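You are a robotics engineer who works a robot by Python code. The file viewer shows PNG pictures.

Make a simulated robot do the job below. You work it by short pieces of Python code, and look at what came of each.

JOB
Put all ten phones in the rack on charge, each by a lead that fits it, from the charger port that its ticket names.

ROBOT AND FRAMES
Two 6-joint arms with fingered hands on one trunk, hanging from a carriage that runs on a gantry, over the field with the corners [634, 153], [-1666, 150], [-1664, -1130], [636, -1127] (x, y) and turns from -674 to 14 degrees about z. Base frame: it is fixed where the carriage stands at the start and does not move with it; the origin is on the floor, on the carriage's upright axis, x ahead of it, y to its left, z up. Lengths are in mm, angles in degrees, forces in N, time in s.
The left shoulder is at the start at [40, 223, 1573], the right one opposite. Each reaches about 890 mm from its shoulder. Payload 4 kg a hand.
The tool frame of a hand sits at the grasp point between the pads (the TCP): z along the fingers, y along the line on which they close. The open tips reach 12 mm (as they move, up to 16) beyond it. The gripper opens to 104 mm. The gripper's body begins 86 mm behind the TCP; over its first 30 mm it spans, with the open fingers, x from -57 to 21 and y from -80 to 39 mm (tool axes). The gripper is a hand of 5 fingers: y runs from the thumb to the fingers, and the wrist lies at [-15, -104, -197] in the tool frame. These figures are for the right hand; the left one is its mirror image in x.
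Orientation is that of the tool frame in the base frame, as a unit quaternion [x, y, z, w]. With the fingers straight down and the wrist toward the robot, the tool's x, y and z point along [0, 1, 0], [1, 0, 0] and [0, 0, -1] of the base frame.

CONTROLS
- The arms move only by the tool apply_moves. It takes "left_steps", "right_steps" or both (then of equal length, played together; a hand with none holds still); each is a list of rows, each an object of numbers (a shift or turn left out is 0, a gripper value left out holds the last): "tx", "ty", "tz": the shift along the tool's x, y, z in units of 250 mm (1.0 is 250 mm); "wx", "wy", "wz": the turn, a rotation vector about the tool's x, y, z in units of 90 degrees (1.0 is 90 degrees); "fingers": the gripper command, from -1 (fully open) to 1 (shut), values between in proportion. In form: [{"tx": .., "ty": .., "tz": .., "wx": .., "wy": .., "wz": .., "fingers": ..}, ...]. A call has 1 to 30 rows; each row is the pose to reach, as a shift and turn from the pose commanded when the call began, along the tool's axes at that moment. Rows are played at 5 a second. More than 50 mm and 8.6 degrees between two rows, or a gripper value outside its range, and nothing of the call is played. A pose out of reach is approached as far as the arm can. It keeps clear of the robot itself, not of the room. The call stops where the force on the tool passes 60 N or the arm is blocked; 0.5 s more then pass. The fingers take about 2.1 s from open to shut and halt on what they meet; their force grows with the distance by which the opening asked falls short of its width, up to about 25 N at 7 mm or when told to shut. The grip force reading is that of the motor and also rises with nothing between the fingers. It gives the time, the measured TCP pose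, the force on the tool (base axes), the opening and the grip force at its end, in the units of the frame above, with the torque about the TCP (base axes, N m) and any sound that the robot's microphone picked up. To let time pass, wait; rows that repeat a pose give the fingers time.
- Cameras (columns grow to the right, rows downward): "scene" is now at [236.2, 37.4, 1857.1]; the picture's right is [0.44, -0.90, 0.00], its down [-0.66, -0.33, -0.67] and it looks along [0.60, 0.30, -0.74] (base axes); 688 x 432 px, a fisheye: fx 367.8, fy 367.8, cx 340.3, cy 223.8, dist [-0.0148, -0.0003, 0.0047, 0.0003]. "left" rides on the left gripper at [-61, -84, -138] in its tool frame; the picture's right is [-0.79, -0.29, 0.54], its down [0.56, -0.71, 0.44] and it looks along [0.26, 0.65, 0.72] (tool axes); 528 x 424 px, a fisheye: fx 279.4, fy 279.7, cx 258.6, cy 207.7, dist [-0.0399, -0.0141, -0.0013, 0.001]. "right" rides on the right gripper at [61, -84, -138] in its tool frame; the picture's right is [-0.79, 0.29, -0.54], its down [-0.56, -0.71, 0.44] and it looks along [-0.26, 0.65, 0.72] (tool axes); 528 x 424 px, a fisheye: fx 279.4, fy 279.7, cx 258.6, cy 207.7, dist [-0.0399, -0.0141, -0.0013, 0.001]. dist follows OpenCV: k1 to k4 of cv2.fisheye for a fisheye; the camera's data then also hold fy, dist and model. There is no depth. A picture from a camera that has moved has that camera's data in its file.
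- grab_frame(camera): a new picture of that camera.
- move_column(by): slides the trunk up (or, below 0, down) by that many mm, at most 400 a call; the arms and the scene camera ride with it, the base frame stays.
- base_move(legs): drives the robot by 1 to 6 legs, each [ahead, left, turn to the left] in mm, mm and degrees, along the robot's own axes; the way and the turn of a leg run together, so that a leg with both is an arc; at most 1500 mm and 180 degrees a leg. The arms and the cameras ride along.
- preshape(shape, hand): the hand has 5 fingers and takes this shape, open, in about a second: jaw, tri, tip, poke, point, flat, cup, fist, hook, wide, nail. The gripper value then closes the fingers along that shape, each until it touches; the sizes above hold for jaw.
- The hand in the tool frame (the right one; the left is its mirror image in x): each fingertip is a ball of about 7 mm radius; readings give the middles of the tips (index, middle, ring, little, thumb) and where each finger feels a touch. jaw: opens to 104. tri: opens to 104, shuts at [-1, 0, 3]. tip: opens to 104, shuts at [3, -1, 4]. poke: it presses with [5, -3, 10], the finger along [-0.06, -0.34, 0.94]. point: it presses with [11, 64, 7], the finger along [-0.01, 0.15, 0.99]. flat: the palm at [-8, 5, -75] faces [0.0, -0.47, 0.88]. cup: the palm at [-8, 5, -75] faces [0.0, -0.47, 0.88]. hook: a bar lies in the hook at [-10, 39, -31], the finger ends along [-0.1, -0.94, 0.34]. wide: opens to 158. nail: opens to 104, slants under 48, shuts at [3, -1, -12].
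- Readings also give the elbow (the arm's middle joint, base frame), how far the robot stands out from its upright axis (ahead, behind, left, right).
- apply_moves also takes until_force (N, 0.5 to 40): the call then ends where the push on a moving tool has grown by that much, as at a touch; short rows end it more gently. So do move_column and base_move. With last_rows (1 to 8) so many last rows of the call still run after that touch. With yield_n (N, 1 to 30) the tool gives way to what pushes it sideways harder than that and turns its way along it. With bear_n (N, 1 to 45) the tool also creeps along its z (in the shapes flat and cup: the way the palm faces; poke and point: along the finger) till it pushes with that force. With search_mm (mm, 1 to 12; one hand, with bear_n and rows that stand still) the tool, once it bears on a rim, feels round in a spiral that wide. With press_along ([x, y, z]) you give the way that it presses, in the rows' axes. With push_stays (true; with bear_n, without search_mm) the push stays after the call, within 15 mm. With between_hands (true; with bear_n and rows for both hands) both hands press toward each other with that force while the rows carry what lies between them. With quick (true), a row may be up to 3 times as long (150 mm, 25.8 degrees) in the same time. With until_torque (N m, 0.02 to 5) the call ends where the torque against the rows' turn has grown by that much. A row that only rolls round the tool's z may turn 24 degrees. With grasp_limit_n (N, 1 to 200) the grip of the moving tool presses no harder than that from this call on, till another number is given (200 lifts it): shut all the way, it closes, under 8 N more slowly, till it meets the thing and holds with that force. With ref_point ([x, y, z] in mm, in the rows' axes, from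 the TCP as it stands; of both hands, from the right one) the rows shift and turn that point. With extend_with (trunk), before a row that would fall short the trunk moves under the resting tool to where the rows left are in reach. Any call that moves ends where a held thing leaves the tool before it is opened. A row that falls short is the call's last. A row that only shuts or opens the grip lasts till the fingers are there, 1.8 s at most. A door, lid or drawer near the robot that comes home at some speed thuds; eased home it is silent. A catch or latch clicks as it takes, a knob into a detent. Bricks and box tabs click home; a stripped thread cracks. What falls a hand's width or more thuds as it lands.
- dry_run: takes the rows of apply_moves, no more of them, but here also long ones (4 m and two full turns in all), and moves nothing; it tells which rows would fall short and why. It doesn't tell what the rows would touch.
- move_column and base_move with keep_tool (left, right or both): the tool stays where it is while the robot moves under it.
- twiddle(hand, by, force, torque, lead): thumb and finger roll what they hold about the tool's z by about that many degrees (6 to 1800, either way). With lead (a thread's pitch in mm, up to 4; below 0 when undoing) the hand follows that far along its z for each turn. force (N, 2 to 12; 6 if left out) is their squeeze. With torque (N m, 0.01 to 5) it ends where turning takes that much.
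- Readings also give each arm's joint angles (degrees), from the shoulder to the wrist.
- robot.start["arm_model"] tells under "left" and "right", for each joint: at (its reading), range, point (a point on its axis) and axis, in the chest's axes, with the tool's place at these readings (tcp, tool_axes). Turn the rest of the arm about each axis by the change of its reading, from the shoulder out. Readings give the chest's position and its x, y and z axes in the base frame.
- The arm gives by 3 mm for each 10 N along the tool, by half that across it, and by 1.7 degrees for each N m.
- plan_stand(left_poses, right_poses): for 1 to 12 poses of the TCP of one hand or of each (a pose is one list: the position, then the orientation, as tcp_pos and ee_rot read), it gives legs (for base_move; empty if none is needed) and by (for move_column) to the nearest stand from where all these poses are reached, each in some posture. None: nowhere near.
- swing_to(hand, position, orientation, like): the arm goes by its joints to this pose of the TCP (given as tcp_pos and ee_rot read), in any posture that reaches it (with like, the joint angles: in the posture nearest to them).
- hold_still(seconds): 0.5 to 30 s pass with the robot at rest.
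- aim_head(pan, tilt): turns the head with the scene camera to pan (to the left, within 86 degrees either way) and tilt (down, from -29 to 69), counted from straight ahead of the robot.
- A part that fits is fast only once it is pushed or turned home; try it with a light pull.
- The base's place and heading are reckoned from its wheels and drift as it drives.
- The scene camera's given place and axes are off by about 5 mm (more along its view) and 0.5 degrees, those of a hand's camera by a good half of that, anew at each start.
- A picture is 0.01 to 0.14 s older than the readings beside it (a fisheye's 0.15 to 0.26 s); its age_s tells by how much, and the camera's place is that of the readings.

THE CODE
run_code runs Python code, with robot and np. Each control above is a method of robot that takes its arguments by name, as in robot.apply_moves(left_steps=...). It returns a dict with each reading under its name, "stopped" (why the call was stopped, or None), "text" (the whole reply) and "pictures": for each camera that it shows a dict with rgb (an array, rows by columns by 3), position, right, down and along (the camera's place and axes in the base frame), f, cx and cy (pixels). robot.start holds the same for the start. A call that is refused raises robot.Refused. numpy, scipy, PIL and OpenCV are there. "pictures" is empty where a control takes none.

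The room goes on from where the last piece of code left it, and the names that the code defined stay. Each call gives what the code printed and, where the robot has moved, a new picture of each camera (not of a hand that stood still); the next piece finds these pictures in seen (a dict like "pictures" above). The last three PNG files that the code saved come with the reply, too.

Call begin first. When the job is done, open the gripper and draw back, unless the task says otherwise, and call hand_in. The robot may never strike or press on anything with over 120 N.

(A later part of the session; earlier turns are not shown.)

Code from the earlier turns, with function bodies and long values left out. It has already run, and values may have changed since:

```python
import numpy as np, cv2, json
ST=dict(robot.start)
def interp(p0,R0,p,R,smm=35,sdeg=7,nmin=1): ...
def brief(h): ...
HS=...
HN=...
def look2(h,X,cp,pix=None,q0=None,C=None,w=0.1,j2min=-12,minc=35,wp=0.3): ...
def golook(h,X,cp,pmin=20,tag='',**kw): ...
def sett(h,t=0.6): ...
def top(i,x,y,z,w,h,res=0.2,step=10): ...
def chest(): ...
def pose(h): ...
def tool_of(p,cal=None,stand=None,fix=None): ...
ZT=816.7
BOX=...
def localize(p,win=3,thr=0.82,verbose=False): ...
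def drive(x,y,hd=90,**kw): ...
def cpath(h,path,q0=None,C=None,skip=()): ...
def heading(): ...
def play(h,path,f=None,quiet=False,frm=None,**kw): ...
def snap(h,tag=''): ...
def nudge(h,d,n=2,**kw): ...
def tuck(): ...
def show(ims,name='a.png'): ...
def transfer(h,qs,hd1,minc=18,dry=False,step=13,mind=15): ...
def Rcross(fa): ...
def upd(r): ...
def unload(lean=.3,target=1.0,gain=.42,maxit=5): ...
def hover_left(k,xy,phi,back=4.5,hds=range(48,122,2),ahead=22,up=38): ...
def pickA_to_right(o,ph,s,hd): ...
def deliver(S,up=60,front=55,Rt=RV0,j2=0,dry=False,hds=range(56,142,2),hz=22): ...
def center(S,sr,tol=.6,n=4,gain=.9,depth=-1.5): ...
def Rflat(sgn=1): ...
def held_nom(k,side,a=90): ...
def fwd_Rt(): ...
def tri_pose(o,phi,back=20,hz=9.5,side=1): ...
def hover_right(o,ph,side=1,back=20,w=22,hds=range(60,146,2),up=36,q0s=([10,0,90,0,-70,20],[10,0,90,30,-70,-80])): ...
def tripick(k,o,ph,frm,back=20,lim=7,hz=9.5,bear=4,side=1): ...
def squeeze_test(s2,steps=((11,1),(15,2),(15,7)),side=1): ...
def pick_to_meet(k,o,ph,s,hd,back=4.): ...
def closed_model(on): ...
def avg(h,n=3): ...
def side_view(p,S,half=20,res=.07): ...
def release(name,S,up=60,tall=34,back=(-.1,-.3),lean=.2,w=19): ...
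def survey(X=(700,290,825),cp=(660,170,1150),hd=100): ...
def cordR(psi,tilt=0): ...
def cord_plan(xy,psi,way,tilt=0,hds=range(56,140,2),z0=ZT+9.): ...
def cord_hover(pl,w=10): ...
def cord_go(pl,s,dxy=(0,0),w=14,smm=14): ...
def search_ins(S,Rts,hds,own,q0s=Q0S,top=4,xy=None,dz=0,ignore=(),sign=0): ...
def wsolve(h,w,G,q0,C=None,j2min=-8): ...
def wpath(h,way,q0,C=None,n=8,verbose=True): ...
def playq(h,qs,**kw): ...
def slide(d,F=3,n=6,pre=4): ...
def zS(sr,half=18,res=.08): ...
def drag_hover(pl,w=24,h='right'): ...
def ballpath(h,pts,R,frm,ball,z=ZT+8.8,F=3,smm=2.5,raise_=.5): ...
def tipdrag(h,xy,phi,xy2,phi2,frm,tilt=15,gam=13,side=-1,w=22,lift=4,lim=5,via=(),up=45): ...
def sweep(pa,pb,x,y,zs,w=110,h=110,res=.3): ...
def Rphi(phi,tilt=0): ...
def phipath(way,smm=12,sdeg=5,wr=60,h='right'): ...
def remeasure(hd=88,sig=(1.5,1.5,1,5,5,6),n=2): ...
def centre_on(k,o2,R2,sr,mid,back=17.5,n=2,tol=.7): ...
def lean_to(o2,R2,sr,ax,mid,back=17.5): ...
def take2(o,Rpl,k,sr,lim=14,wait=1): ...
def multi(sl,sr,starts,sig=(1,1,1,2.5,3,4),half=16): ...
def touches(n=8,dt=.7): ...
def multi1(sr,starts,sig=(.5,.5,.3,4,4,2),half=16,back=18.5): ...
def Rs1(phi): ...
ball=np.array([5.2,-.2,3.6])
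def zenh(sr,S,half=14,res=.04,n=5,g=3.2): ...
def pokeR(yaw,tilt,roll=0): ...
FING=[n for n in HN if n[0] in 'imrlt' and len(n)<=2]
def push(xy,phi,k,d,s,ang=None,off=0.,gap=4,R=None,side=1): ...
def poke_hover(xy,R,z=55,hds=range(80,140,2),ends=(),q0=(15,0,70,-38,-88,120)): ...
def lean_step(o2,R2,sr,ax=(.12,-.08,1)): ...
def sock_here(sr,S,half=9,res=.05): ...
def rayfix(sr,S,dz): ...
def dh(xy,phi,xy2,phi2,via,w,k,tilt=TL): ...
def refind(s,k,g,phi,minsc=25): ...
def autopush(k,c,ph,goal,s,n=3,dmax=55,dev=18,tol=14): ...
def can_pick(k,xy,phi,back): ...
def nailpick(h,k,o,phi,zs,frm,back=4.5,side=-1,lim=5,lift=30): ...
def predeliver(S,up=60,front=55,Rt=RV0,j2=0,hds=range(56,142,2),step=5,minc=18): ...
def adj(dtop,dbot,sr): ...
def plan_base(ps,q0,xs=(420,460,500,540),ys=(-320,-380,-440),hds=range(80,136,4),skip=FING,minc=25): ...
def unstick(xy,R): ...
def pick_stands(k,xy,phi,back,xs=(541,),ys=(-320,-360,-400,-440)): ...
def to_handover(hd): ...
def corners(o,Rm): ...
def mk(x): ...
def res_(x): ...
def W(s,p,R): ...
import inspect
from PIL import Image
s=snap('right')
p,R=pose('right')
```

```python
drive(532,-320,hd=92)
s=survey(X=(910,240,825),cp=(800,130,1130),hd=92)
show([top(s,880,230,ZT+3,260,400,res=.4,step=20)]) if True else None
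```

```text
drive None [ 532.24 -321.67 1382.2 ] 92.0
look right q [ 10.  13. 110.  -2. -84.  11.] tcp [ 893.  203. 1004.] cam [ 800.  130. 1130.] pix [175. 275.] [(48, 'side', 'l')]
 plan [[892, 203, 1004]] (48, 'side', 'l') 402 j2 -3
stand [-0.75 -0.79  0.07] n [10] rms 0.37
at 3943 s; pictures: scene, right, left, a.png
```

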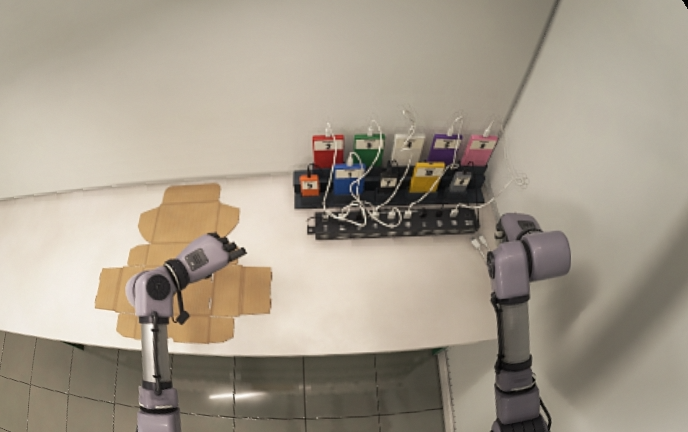

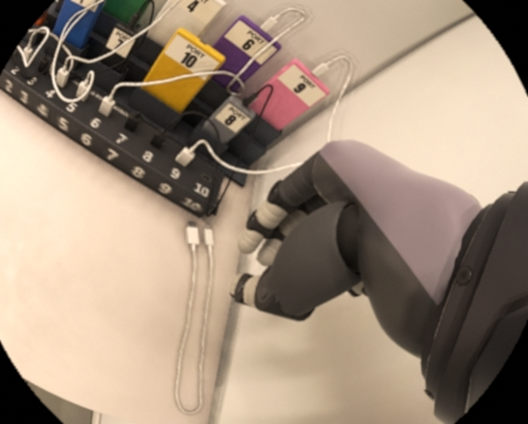

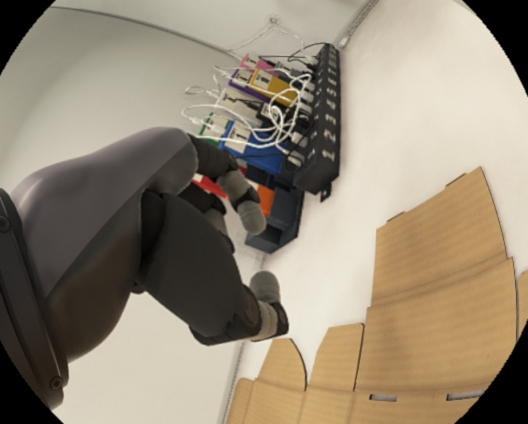

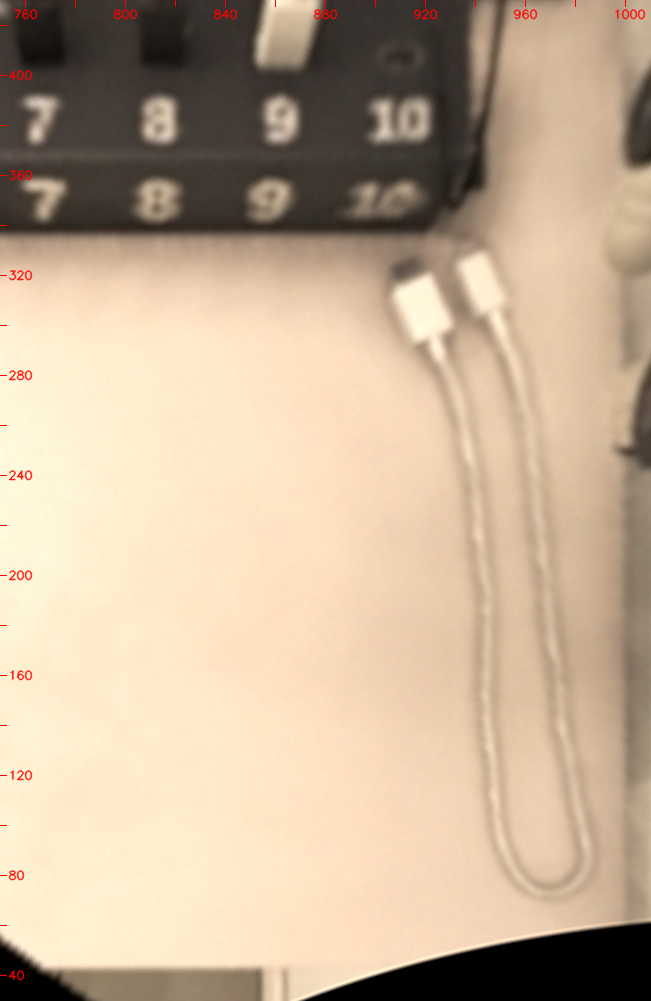

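```python
for n,h in zip(HN,HS): print(n,np.round(h))
for yaw in(0,-20,20):
  for tilt in(10,20):
    for roll in(-15,-25,15,25):
        R=pokeR(yaw,tilt,roll)
        if R[0,2]<0: continue
        ps=[(np.r_[x,y,ZT+z]-R@ball,R) for x,y,z in((958,120,55),(958,120,8),(940,95,8),(880,92,8))]
        # poke shape rough points
        K=np.array([[11,33,-35,10],[-10,33,-35,10],[-30,33,-38,10],[-50,30,-42,10]])
        kx=((K[:,:3]-ball)@R.T)[:,0]+K[:,3]
        print(yaw,tilt,roll,np.round(R[:,2],2),'kx',np.round(kx),plan_base(ps,(15,0,70,-38,-88,120),xs=(460,500,540),ys=(-320,-380,-440,-500))[:1])
```

```text
i0 [ 7. 12.  4.  8.]
i1 [ 10.  28. -18.  10.]
i2 [ 10.  42. -45.  11.]
i3 [ 10.  28. -85.  15.]
t0 [  0. -14.   3.   8.]
t1 [  0. -32. -18.  10.]
t2 [  3. -50. -48.  13.]
t3 [  5. -48. -85.  20.]
m [-10.  29. -35.  11.]
r [-29.  25. -37.  11.]
l [-50.  21. -44.  13.]
mt [-10.  -3. -46.   8.]
lt [-42. -10. -62.   8.]
lk [-45.  15. -88.  18.]
mk [-18.  22. -88.  18.]
palm [ -15.  -15. -108.   40.]
palm2 [ -15.  -50. -138.   42.]
wrist [ -15. -104. -197.   70.]
cam [  61.  -84. -138.   22.]
0 10 -15 [ 0.26  0.17 -0.95] kx [32. 32. 31. 27.] [(np.float64(8.2), 540, -320, 96, array([ -6.,  -5.,  82., -59., -81., 113.]))]
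0 10 -25 [ 0.42  0.16 -0.89] kx [24. 24. 23. 18.] [(np.float64(8.5), 540, -320, 100, array([ -6.,  -4.,  76., -66., -86., 121.]))]
0 20 -15 [ 0.26  0.33 -0.91] kx [32. 32. 31. 27.] [(np.float64(8.4), 540, -320, 96, array([-10.,  -5.,  84., -62., -74., 124.]))]
0 20 -25 [ 0.42  0.31 -0.85] kx [24. 24. 23. 18.] [(np.float64(8.5), 540, -320, 100, array([ -9.,  -4.,  77., -69., -81., 133.]))]
-20 10 -15 [ 0.24  0.08 -0.97] kx [33. 26. 18.  7.] [(np.float64(7.7), 540, -320, 96, array([  3.,  -4.,  76., -50., -97., 124.]))]
-20 10 -25 [ 0.4   0.02 -0.92] kx [25. 18. 10. -1.] [(np.float64(6.7), 540, -320, 96, array([  7.,  -6.,  65., -59., -99., 129.]))]
-20 20 -15 [ 0.24  0.25 -0.94] kx [33. 26. 18.  7.] [(np.float64(7.9), 540, -320, 96, array([ -2.,  -5.,  81., -52., -90., 131.]))]
-20 20 -25 [ 0.4   0.17 -0.9 ] kx [25. 18. 10. -1.] [(np.float64(8.5), 540, -320, 100, array([ -0.,  -4.,  74., -56., -96., 137.]))]
20 10 -15 [ 0.24  0.25 -0.94] kx [29. 36. 42. 45.] [(np.float64(7.6), 540, -320, 92, array([-11.,  -6.,  85., -66., -61., 102.]))]
20 10 -25 [ 0.4   0.3  -0.87] kx [21. 28. 34. 36.] [(np.float64(8.3), 540, -320, 96, array([-13.,  -4.,  80., -77., -65., 116.]))]
20 20 -15 [ 0.24  0.41 -0.88] kx [29. 36. 42. 45.] [(np.float64(8.2), 540, -320, 92, array([-15.,  -5.,  84., -73., -55., 118.]))]
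20 20 -25 [ 0.4   0.45 -0.8 ] kx [21. 28. 34. 36.] [(np.float64(6.7), 540, -320, 92, array([-13.,  -5.,  75., -88., -60., 131.]))]
at 3943 s; pictures: none, as the robot has not moved
```

```python
Rw=pokeR(-10,15,-18)
drive(539,-330,hd=98)
nudge('right',[-30,0,0])
s=poke_hover((890,130),Rw,z=60,ends=[(958,125),(940,95),(880,92)],q0=(0,-4,78,-55,-88,124))
print(brief('right'),ST['right_fingertips'],heading())
```

```text
drive None [ 539.11 -328.49 1382.3 ] 98.0
 heading (np.float64(26.37399891733232), 102, array([ -5.,  -1.,  81., -53., -91., 126.]))
 plan [[869, 168, 957], [833, 190, 957], [888, 124, 879]] (47, 'table', 't0') 403 j2 2
RELOC FAILED
[5.3, -1.8, 3.2]
right: p=[887.1  123.79 877.45] F=[0.6, 0.0, 0.2] w=0.1 gf=0.1 q=[ -0.2   1.7  86.  -51.2 -96.1 118.4] stop=None [[5.3, -1.8, 3.2], [-10.2, -4.2, -46.9], [-25.7, -7.3, -55.1], [-41.4, -10.2, -62.7], [5.7, -2.8, -41.3]] 102.02815352312763
at 3956 s; pictures: scene, right, left
```

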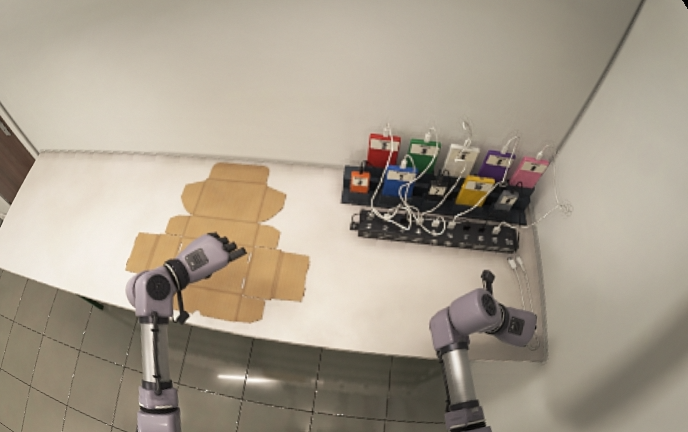

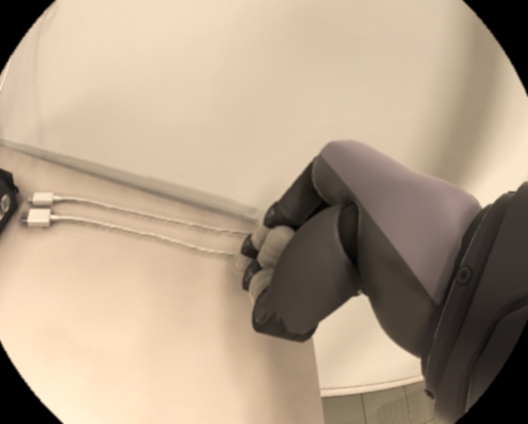

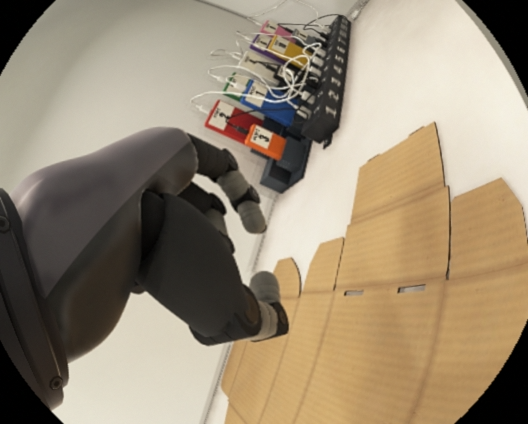

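```python
s['fix']=None
show([top(s,930,220,ZT+2,160,300,res=.33,step=20)])
t,Rr=tool_of(s); print(t+Rr@ball)
```

```text
[889.25 128.9  875.39]
at 3956 s; pictures: a.png
```

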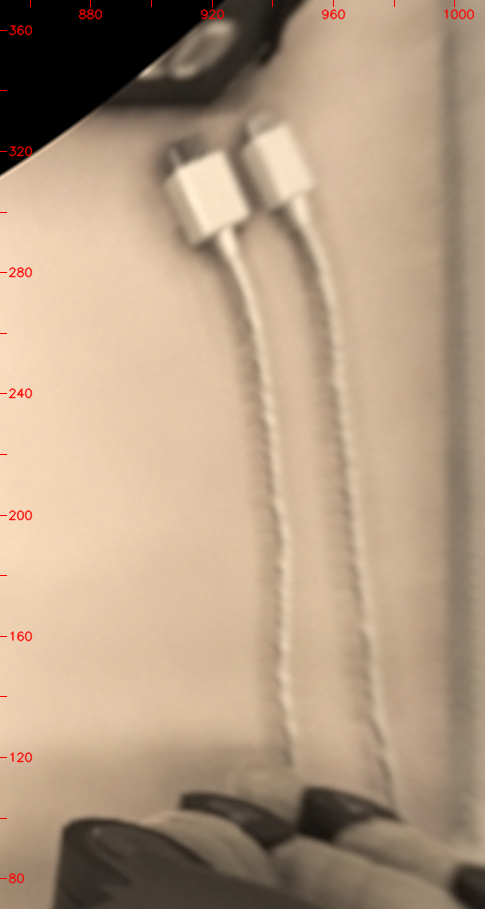

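```python
t,Rr=tool_of(s)
P=np.r_[961,108,ZT+40]-Rw@ball
print(cpath('right',[(np.r_[x,y,ZT+8]-Rw@ball,Rw) for x,y in((961,108),(900,92),(850,90),(800,90),(765,90))],skip=FING))
print(cpath('right',[(np.r_[x,y,ZT+8]-Rw@ball,Rw) for x,y in((961,108),(900,92),(850,90))],skip=FING))
play('right',interp(t,Rr,P,Rw,smm=12),frm=(t,Rr),until_force=4); sett('right',.5); s=snap('right'); localize(s,3); print(brief('right'))
s=ballpath('right',[(961,108),(950,99),(900,92),(850,90)],Rw,tool_of(s),ball,z=ZT+7.8,smm=4)
```

```text
{'E': np.float64(0.3), 'j2': -15, 'mg': 8, 'cl': (50, 'side', 'palm'), 'q': array([ -2., -15.,  75., -67., -92., 131.])}
{'E': np.float64(0.3), 'j2': -5, 'mg': 18, 'cl': (50, 'side', 'palm'), 'q': array([ -5.,  -5.,  80., -57., -91., 127.])}
right: p=[959.92 102.18 859.26] F=[-0.6, 0.7, 0.1] w=0.1 gf=0.1 q=[ -6.1  11.5  87.1 -41.1 -92.9 122.2] stop=None
 down [ 1.44  1.99 -0.41] [[1.6, 2.3, 9.4], None, None, None, None]
 ball [961.76 109.69 823.8 ]
right: p=[846.41  84.86 826.  ] F=[-1.1, -0.2, 0.5] w=0.1 gf=0.0 q=[ -4.6  -4.9  80.6 -57.2 -91.  127.1] stop=None None
at 3971 s; pictures: scene, right
```

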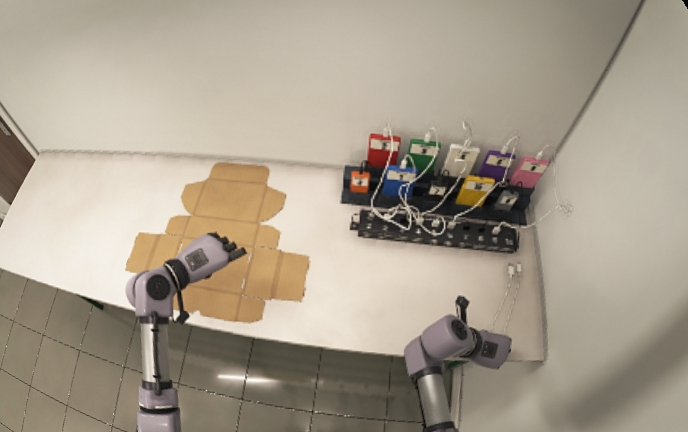

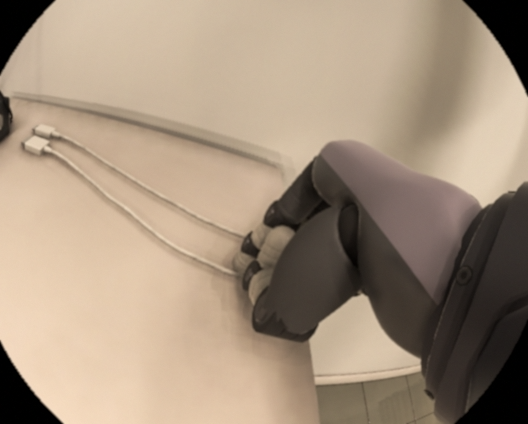

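```python
p,R0=pose('right'); play('right',[(p+[z*.3,z*.3,z],R0) for z in(4,14,30,55)]); sett('right',.5)
R=pokeR(0,15)
print(plan_base([(np.r_[x,y,ZT+8]-R@ball,R) for x,y in((860,95),(800,90),(750,90))],(0,0,80,-45,-90,120),xs=(460,500,540),ys=(-330,-380,-440)))
s=snap('right'); localize(s,3)
show([top(s,880,200,ZT+2,260,300,res=.4,step=20)])
```

```text
[(np.float64(10.5), 540, -330, 116, array([-18.,  -4., 100., -43., -88., 124.])), (np.float64(12.4), 540, -330, 120, array([-21.,  -1., 103., -40., -90., 128.])), (np.float64(14.1), 500, -330, 108, array([-15.,  -4.,  98., -44., -83., 118.]))]
at 3973 s; pictures: scene, right, a.png
```

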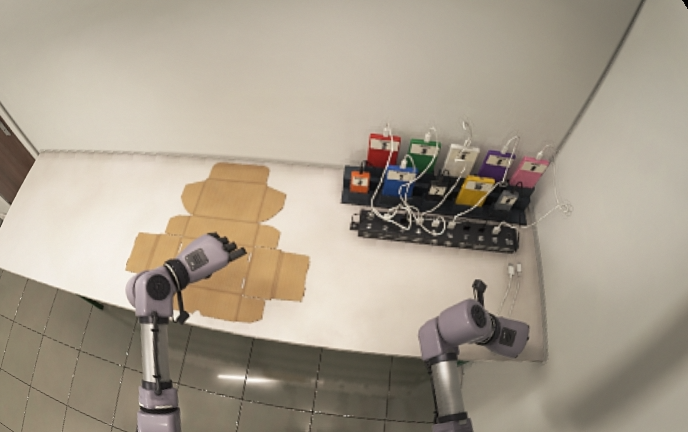

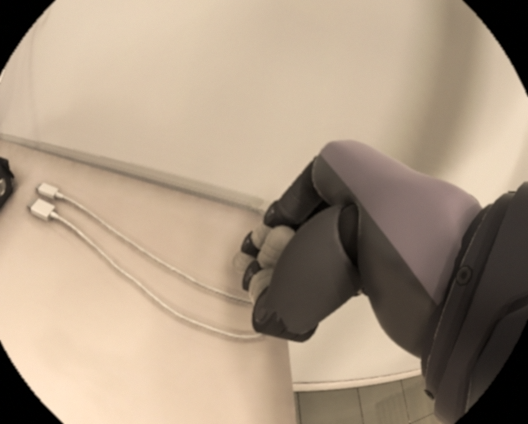

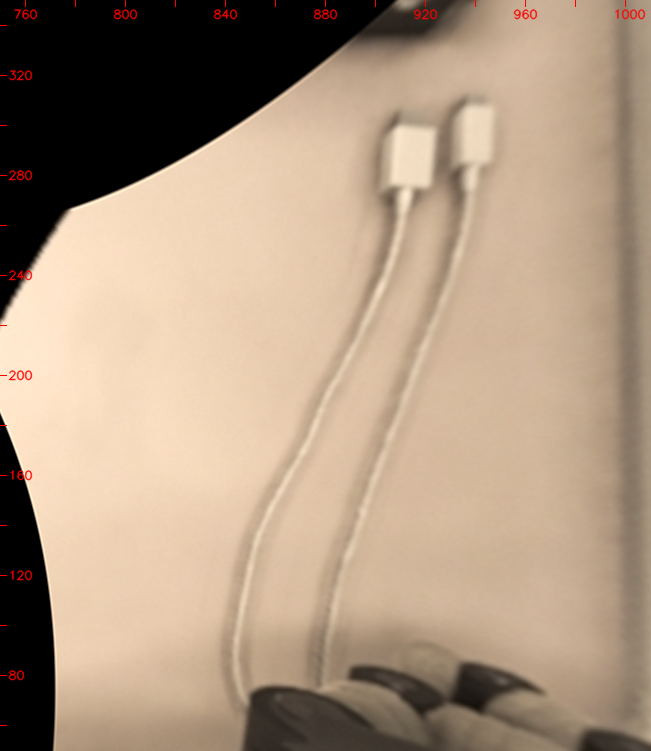

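```python
R=pokeR(0,15)
drive(530,-345,hd=heading())
s=poke_hover((862,90),R,z=55,ends=[(800,95),(760,100)],q0=(-15,0,98,-43,-88,122))
if s.get('fix') is None: pass
show([top(s,850,190,ZT+2,260,300,res=.4,step=20)]); print(heading())
```

```text
drive None [ 528.73 -345.4  1382.8 ] 102.0
 heading (np.float64(37.27519176312124), 110, array([-12.,  -4.,  95., -44., -85., 119.]))
 plan [[888, 61, 894], [828, 107, 894], [862, 84, 874]] (46, 'table', 't0') 382 j2 -2
RELOC FAILED
[4.7, -0.1, 3.0]
110.05596161904089
at 3983 s; pictures: scene, right, left, a.png
```

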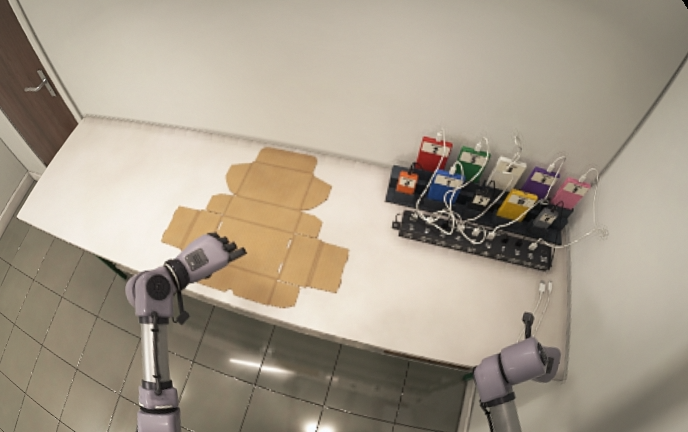

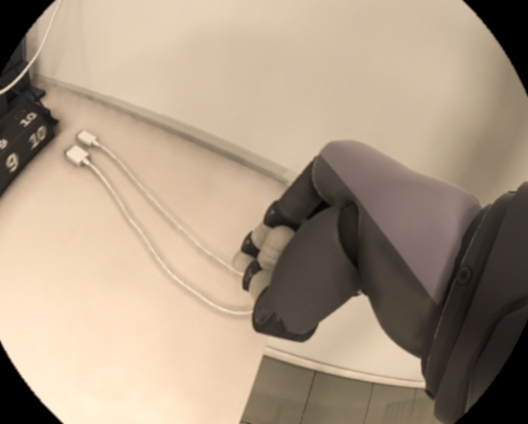

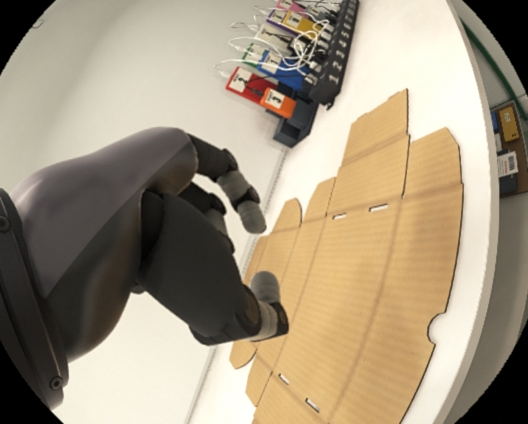

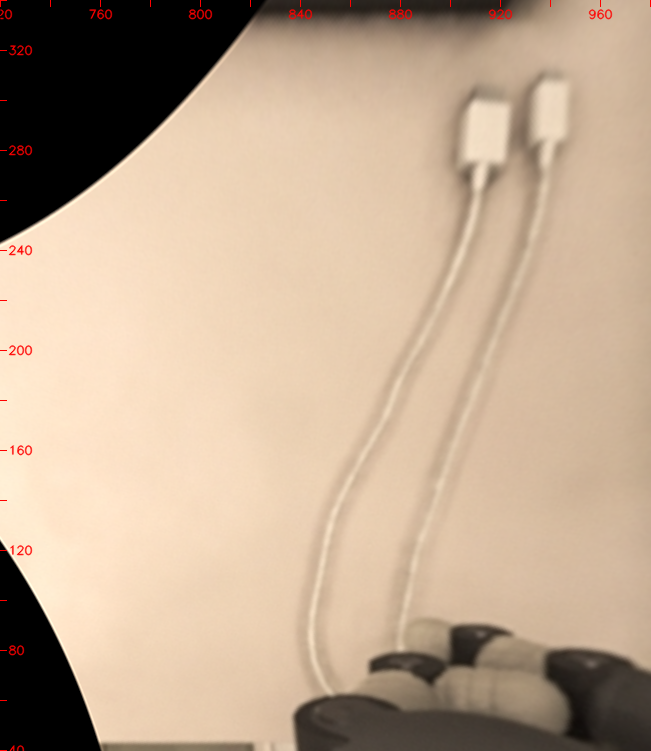

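```python
print(cpath('right',[(np.r_[x,y,ZT+8]-R@ball,R) for x,y in((862,88),(800,92),(765,96))],skip=FING))
s=ballpath('right',[(862,88),(845,87),(800,91),(768,95)],R,tool_of(s),ball,z=ZT+7.8,smm=4)
p,R0=pose('right'); play('right',[(p+[z*.5,z*.6,z],R0) for z in(4,14,30,55)]); sett('right',.5)
s=snap('right'); localize(s,3)
show([top(s,850,190,ZT+2,260,300,res=.4,step=20)])
```

```text
{'E': np.float64(0.1), 'j2': -3, 'mg': 20, 'cl': (70, 'table', 'palm'), 'q': array([-13.,  -3.,  96., -43., -85., 119.])}
 down [0.25 0.29 0.96] [[1.3, 3.1, 11.1], None, None, None, None]
 ball [861.85  87.73 824.55]
right: p=[768.01  89.98 828.26] F=[0.2, -0.2, 0.3] w=0.1 gf=0.0 q=[-12.7  -2.9  96.8 -42.7 -85.4 118.6] stop=None None
at 3995 s; pictures: scene, right, a.png
```

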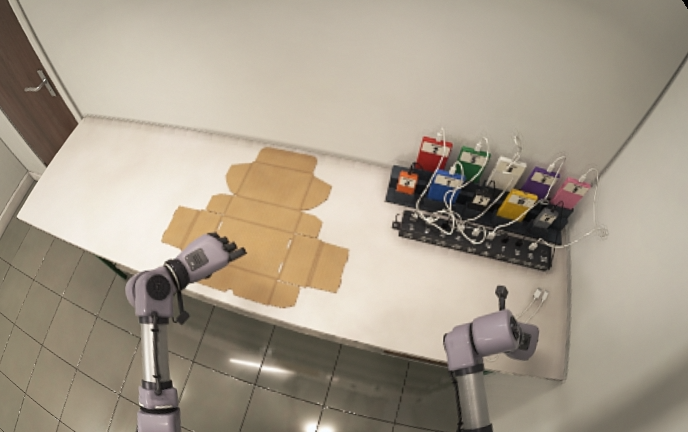

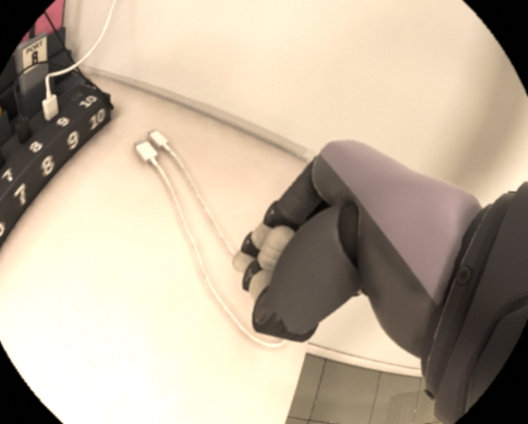

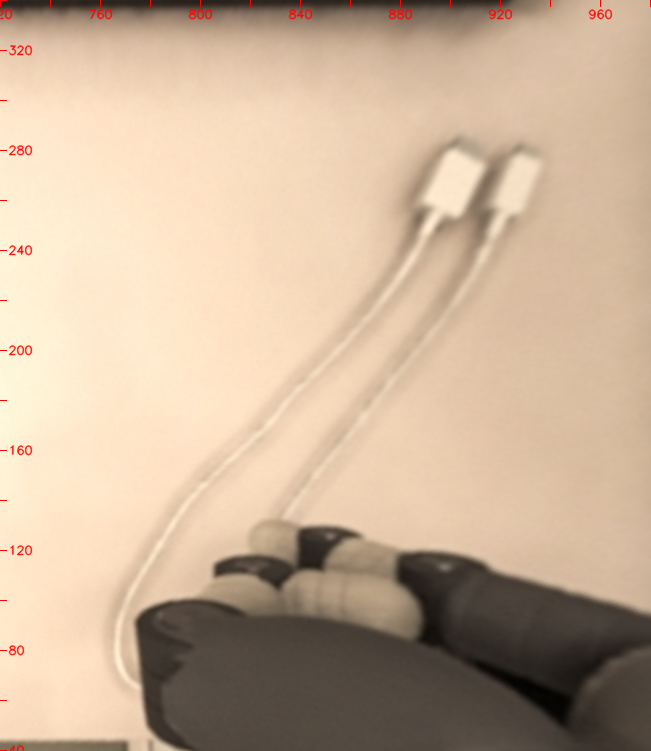

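```python
R=pokeR(0,15)
drive(539,-325,hd=heading())
s=poke_hover((915,228),R,z=60,ends=[(901,240),(860,262),(820,275)])
show([top(s,890,250,ZT+3,140,140,res=.2,step=10)]); print(heading())
cA,phA=refind(s,'A',(901,267),56); cC,phC=refind(s,'C',(926,267),60,minsc=10)
```

```text
drive None [ 538.7  -324.59 1381.3 ] 110.1
 heading (np.float64(25.686044304475836), 98, array([ 21.,  -2.,  56., -43., -74., 115.]))
 plan [[805, 216, 896], [912, 149, 896], [915, 222, 879]] (31, 'side', 'i2') 423 j2 4
stand [-0.09  0.04  0.02] n [4] rms 0.25
[4.7, -0.1, 3.0]
98.01394864343969
 found A [896.43 262.88] 62.1 77.8
 found C [922.07 263.43] 67.4 58.4
at 4005 s; pictures: scene, right, left, a.png
```

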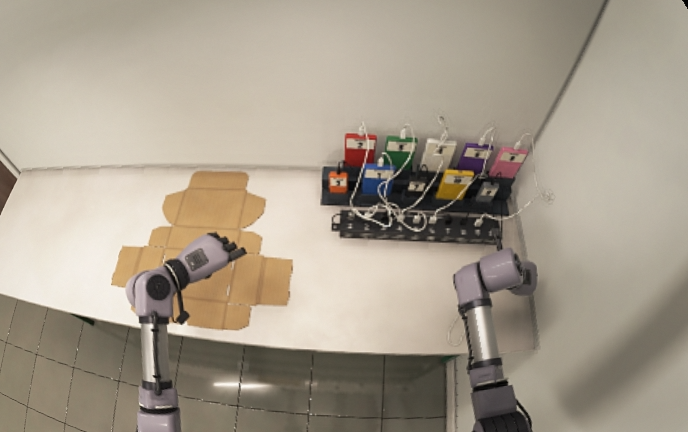

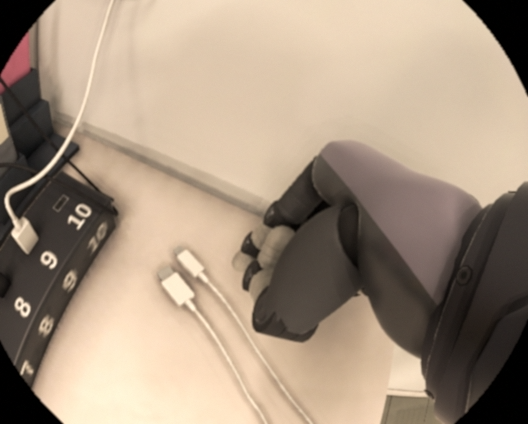

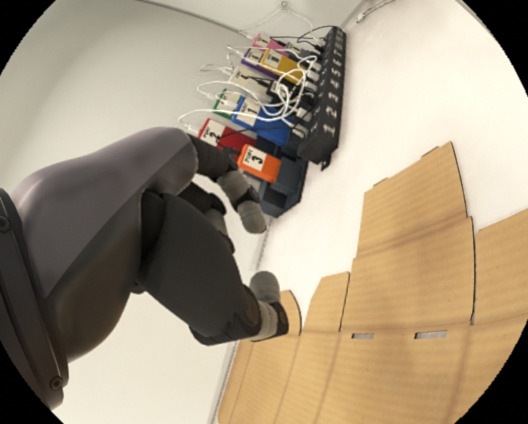

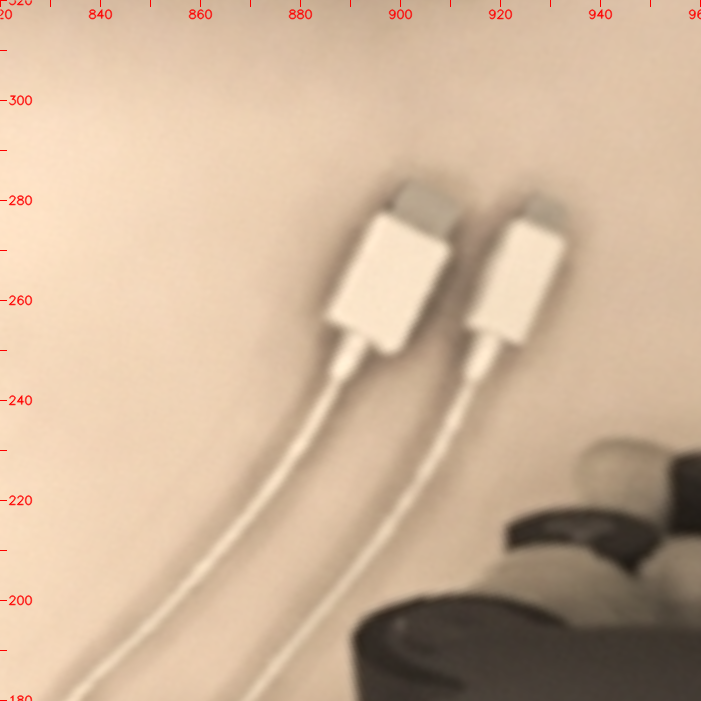

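```python
s=ballpath('right',[(898.5,238),(904.5,249),(908,256),(895,261),(868,271)],R,tool_of(s),ball,z=ZT+7.8,smm=3)
p,R0=pose('right'); play('right',[(p+[z*.6,-z*.25,z],R0) for z in(5,16,32,60)]); sett('right',.5); s=snap('right'); localize(s,3)
show([top(s,870,255,ZT+3,160,140,res=.22,step=10)])
```

```text
down [ 1.   -0.79 -0.21] [[0.7, 2.7, 12.4], None, None, None, None]
 ball [899.77 237.15 824.05]
right: p=[867.32 266.72 825.52] F=[1.3, 0.0, 0.5] w=0.1 gf=0.0 q=[ 20.6   2.6  57.3 -38.3 -72.8 112.3] stop=None None
at 4016 s; pictures: scene, right, a.png
```

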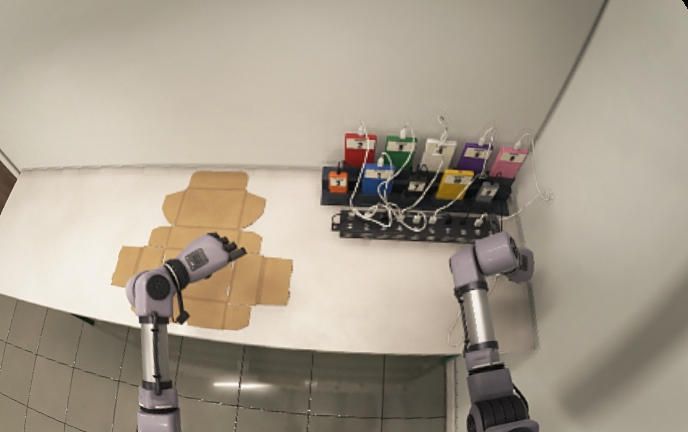

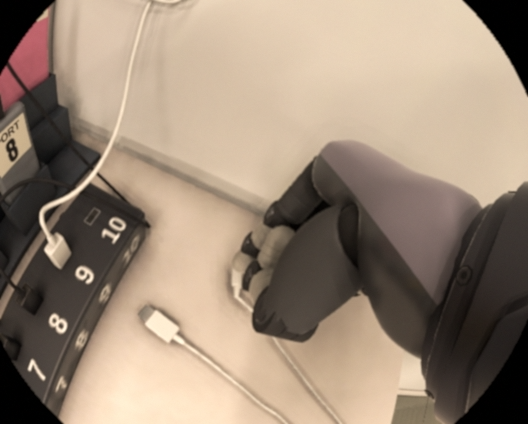

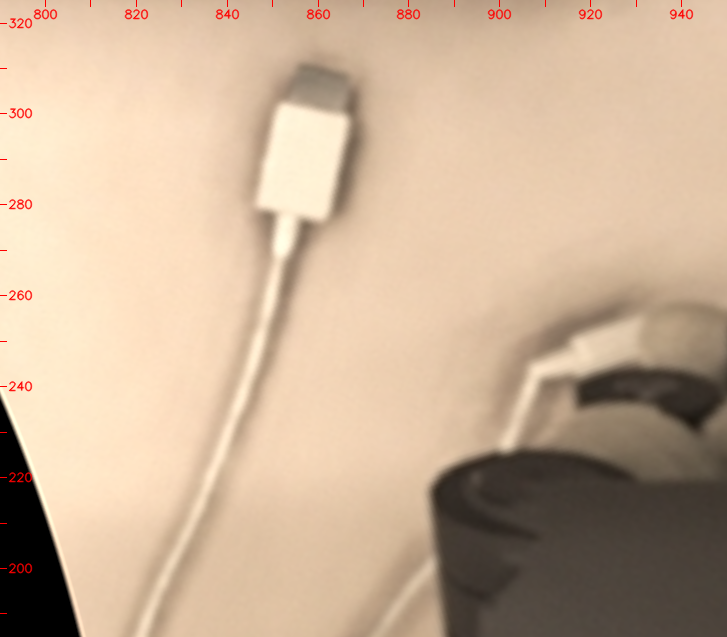

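```python
cA,phA=refind(s,'A',(856,289),74)
s,cA,phA=autopush('A',cA,phA,(740,280),s,n=2)
```

```text
found A [855.93 289.11] 77.3 86.8
 down [-1.68  0.64 -0.15] [[0.8, 3.0, 10.0], None, None, None, None]
 ball [872.3  282.97 824.27]
right: p=[816.06 274.4  827.61] F=[-0.6, 0.6, -1.1] w=0.1 gf=0.0 q=[ 22.9  -2.6  54.  -43.1 -73.6 115.6] stop=None None
 found A [804.72 298.41] 93.6 76.2
 down [ 1.93  0.45 -0.17] [[0.7, 3.4, 11.5], None, None, None, None]
 ball [825.29 297.59 824.01]
right: p=[767.21 277.75 825.43] F=[-0.6, 0.1, 0.2] w=0.1 gf=0.1 q=[ 25.3  -7.4  49.1 -48.4 -74.3 119.7] stop=None None
 found A [746.72 287.86] 115.2 67.4
at 4037 s; pictures: scene, right, a.png
```

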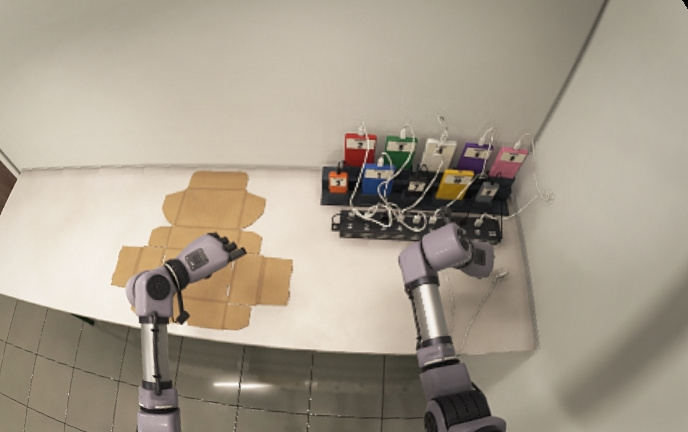

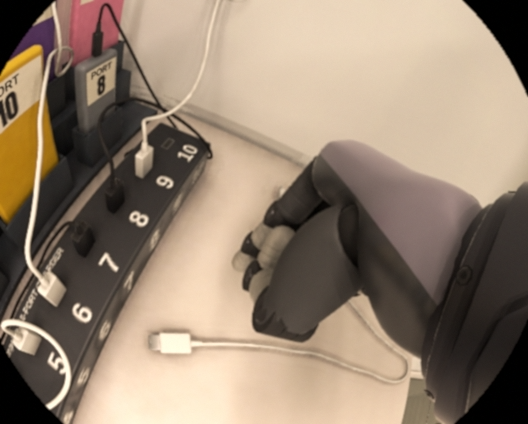

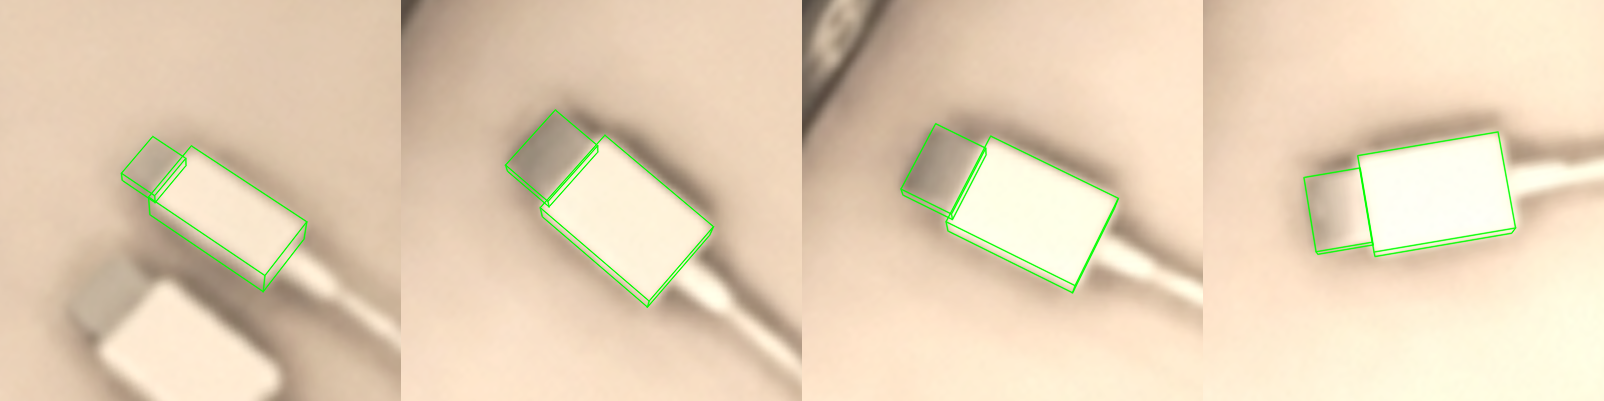

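```python
s,cA,phA=autopush('A',cA,phA,(603,192),s,n=4)
print(cA,phA)
```

```text
heading (np.float64(35.880579975689045), 110, array([ 13.,  -6.,  68., -46., -85., 123.]))
 plan [[857, 245, 898], [732, 298, 898], [789, 280, 879]] (38, 'chg', 'i0') 339 j2 -5
stand [-0.52 -0.04 -0.01] n [7] rms 0.38
[4.7, -0.1, 3.0]
 down [-0.47  1.85  1.06] [[1.2, 3.0, 10.0], None, None, None, None]
 ball [764.09 294.59 824.18]
right: p=[715.08 256.8  826.37] F=[0.7, 0.1, 1.2] w=0.1 gf=0.0 q=[ 14.5  -3.3  66.1 -42.9 -84.  121.8] stop=None [[0.7, 2.8, 9.9], None, None, None, None]
 found A [695.71 257.03] 137.0 65.5
 heading (np.float64(46.42094001728336), 118, array([  7.,  -6.,  75., -45., -91., 127.]))
 plan [[783, 234, 898], [700, 264, 898], [734, 255, 879]] (51, 'table', 't0') 389 j2 0
stand [-1.26 -0.12 -0.01] n [7] rms 0.33
[5.7, -2.5, 3.0]
 down [-0.07  1.85 -0.12] [[1.1, 2.0, 10.4], None, None, None, None]
 ball [709.06 270.3  824.05]
right: p=[663.02 231.44 826.78] F=[-0.8, 0.2, -0.1] w=0.1 gf=0.0 q=[  7.8  -3.2  75.  -42.  -90.4 126.2] stop=None None
 found A [660.51 218.87] 167.7 50.5
 heading (np.float64(61.09353464458021), 124, array([ -3.,  -8.,  87., -46., -95., 130.]))
 plan [[721, 211, 898], [663, 227, 898], [690, 221, 879]] (51, 'table', 't0') 389 j2 0
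stand [-1.17 -1.05 -0.01] n [7] rms 0.3
[5.0, -0.5, 3.2]
 down [1.1  0.03 0.7 ] [[1.2, 1.3, 10.2], None, None, None, None]
 ball [667.14 236.4  824.12]
right: p=[638.56 183.55 827.23] F=[-0.5, 0.2, 0.8] w=0.1 gf=0.1 q=[ -1.1  -4.   85.6 -42.1 -95.7 129.7] stop=None None
 found A [647.32 174.06] 193.4 59.3
[647.32 174.06] 193.44053857294082
at 4089 s; pictures: scene, right, left, a.png
```

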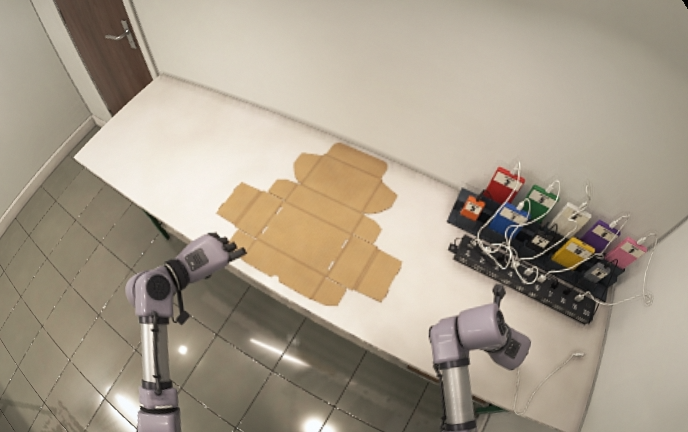

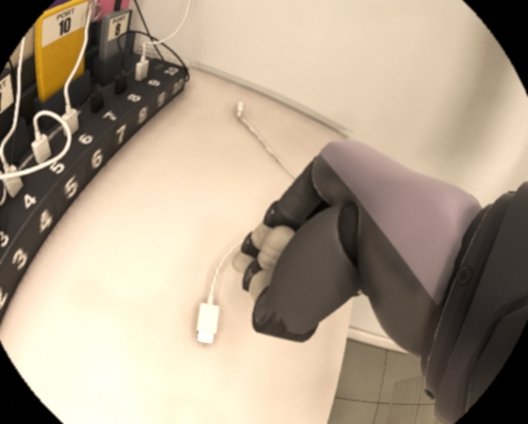

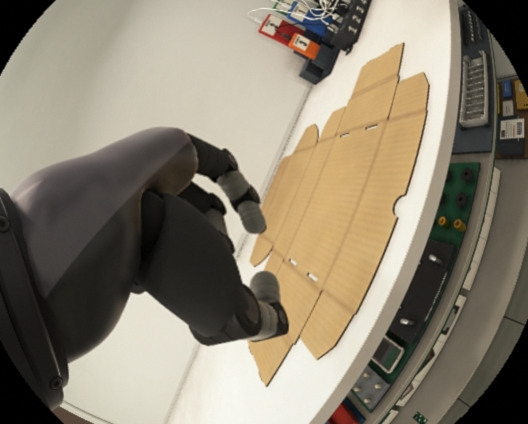

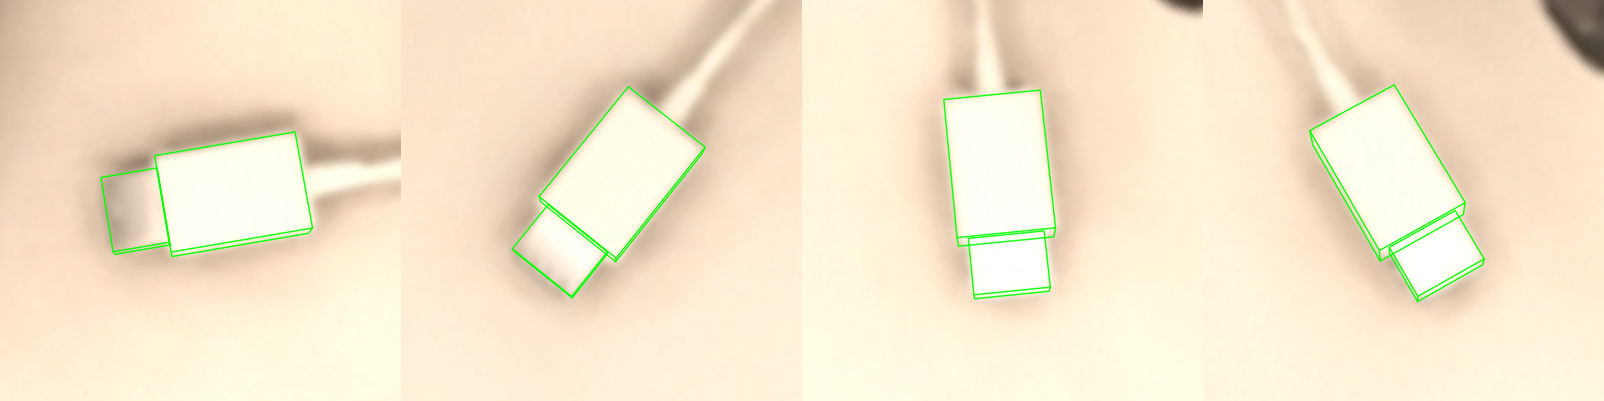

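```python
print(pick_stands('A',cA,phA,4))
sc=snap('scene')
show([top(s,780,180,ZT+2,400,300,res=.6,step=20)])
```

```text
541 -320 None
541 -360 None
541 -400 (np.float64(29.960845833624276), 48, array([  6.,  -6.,  83., -41., -77.,  73.]))
541 -440 (np.float64(15.225431615867876), 48, array([ 11.,  -2.,  77., -37., -76.,  73.]))
[(18, 'table', 'm'), (111, 'chg', 'i2'), (144, 'A3', 'i2')]
None
at 4089 s; pictures: a.png
```

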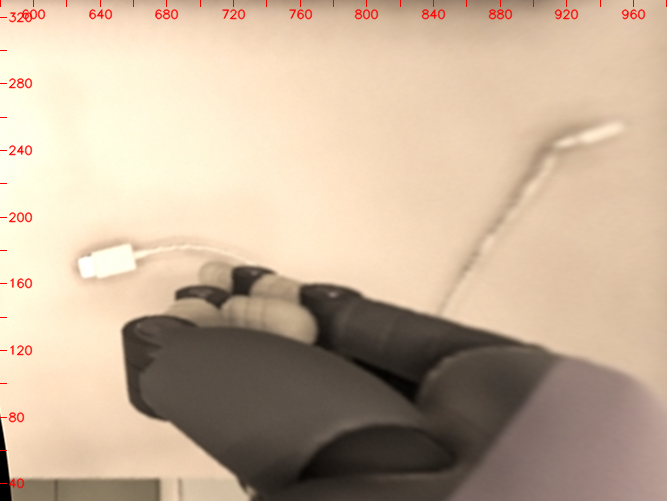

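```python
R=pokeR(0,15)
nudge('right',[0,0,20])
s=poke_hover((915,205),R,z=60,ends=[(938,232),(920,270),(860,290)])
show([top(s,915,245,ZT+3,120,120,res=.2,step=10)]); print(heading())
cC,phC=refind(s,'C',(928,250),16,minsc=10)
```

```text
heading (np.float64(13.802774412483279), 92, array([ 30.,  -3.,  42., -45., -67., 115.]))
 plan [[661, 200, 911], [801, 146, 911], [779, 232, 896], [924, 143, 896], [915, 199, 879]] (24, 'side', 'i2') 392 j2 -1
RELOC FAILED
[5.1, -0.4, 2.9]
92.38461919658046
 found C [926.3 245.9] 22.6 44.0
at 4099 s; pictures: scene, right, left, a.png
```

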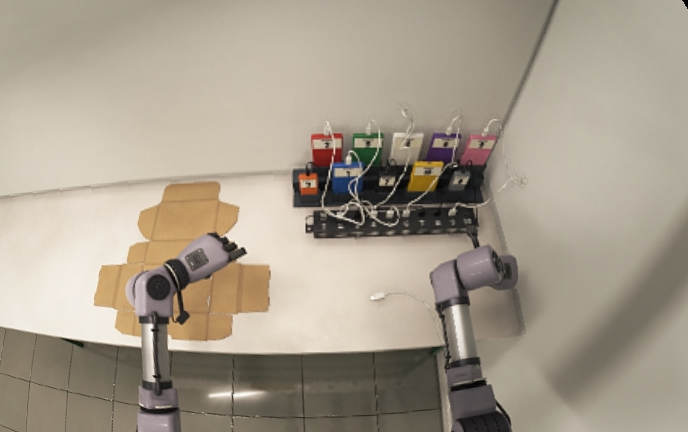

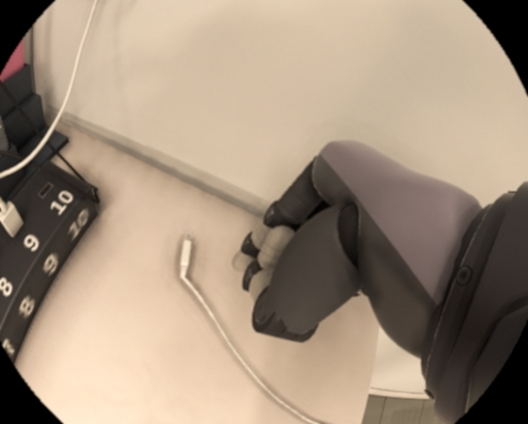

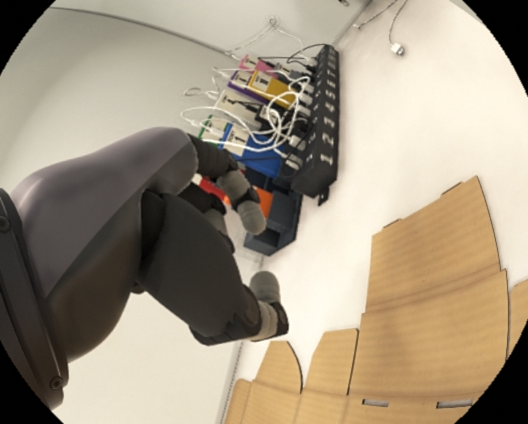

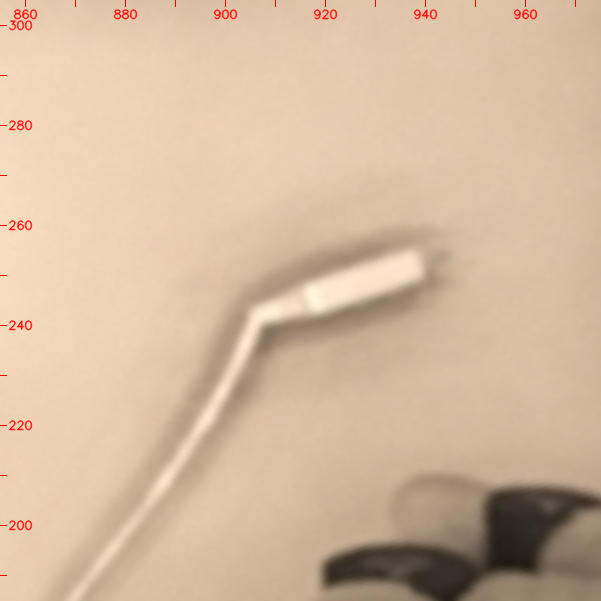

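```python
s=ballpath('right',[(934,232),(931,243),(924,256),(912,266)],R,tool_of(s),ball,z=ZT+7.8,smm=3)
p,R0=pose('right'); play('right',[(p+[z*.25,-z*.7,z],R0) for z in(5,16,32,60)]); sett('right',.5); s=snap('right'); localize(s,3)
show([top(s,905,255,ZT+3,120,120,res=.2,step=10)])
```

```text
down [0.86 0.63 0.16] [[0.8, 2.4, 9.8], None, None, None, None]
 ball [936.02 232.7  823.98]
right: p=[911.41 258.46 826.92] F=[0.2, 0.8, -0.2] w=0.1 gf=0.0 q=[ 24.1   2.   51.9 -39.3 -67.7 109.7] stop=None None
at 4109 s; pictures: scene, right, a.png
```

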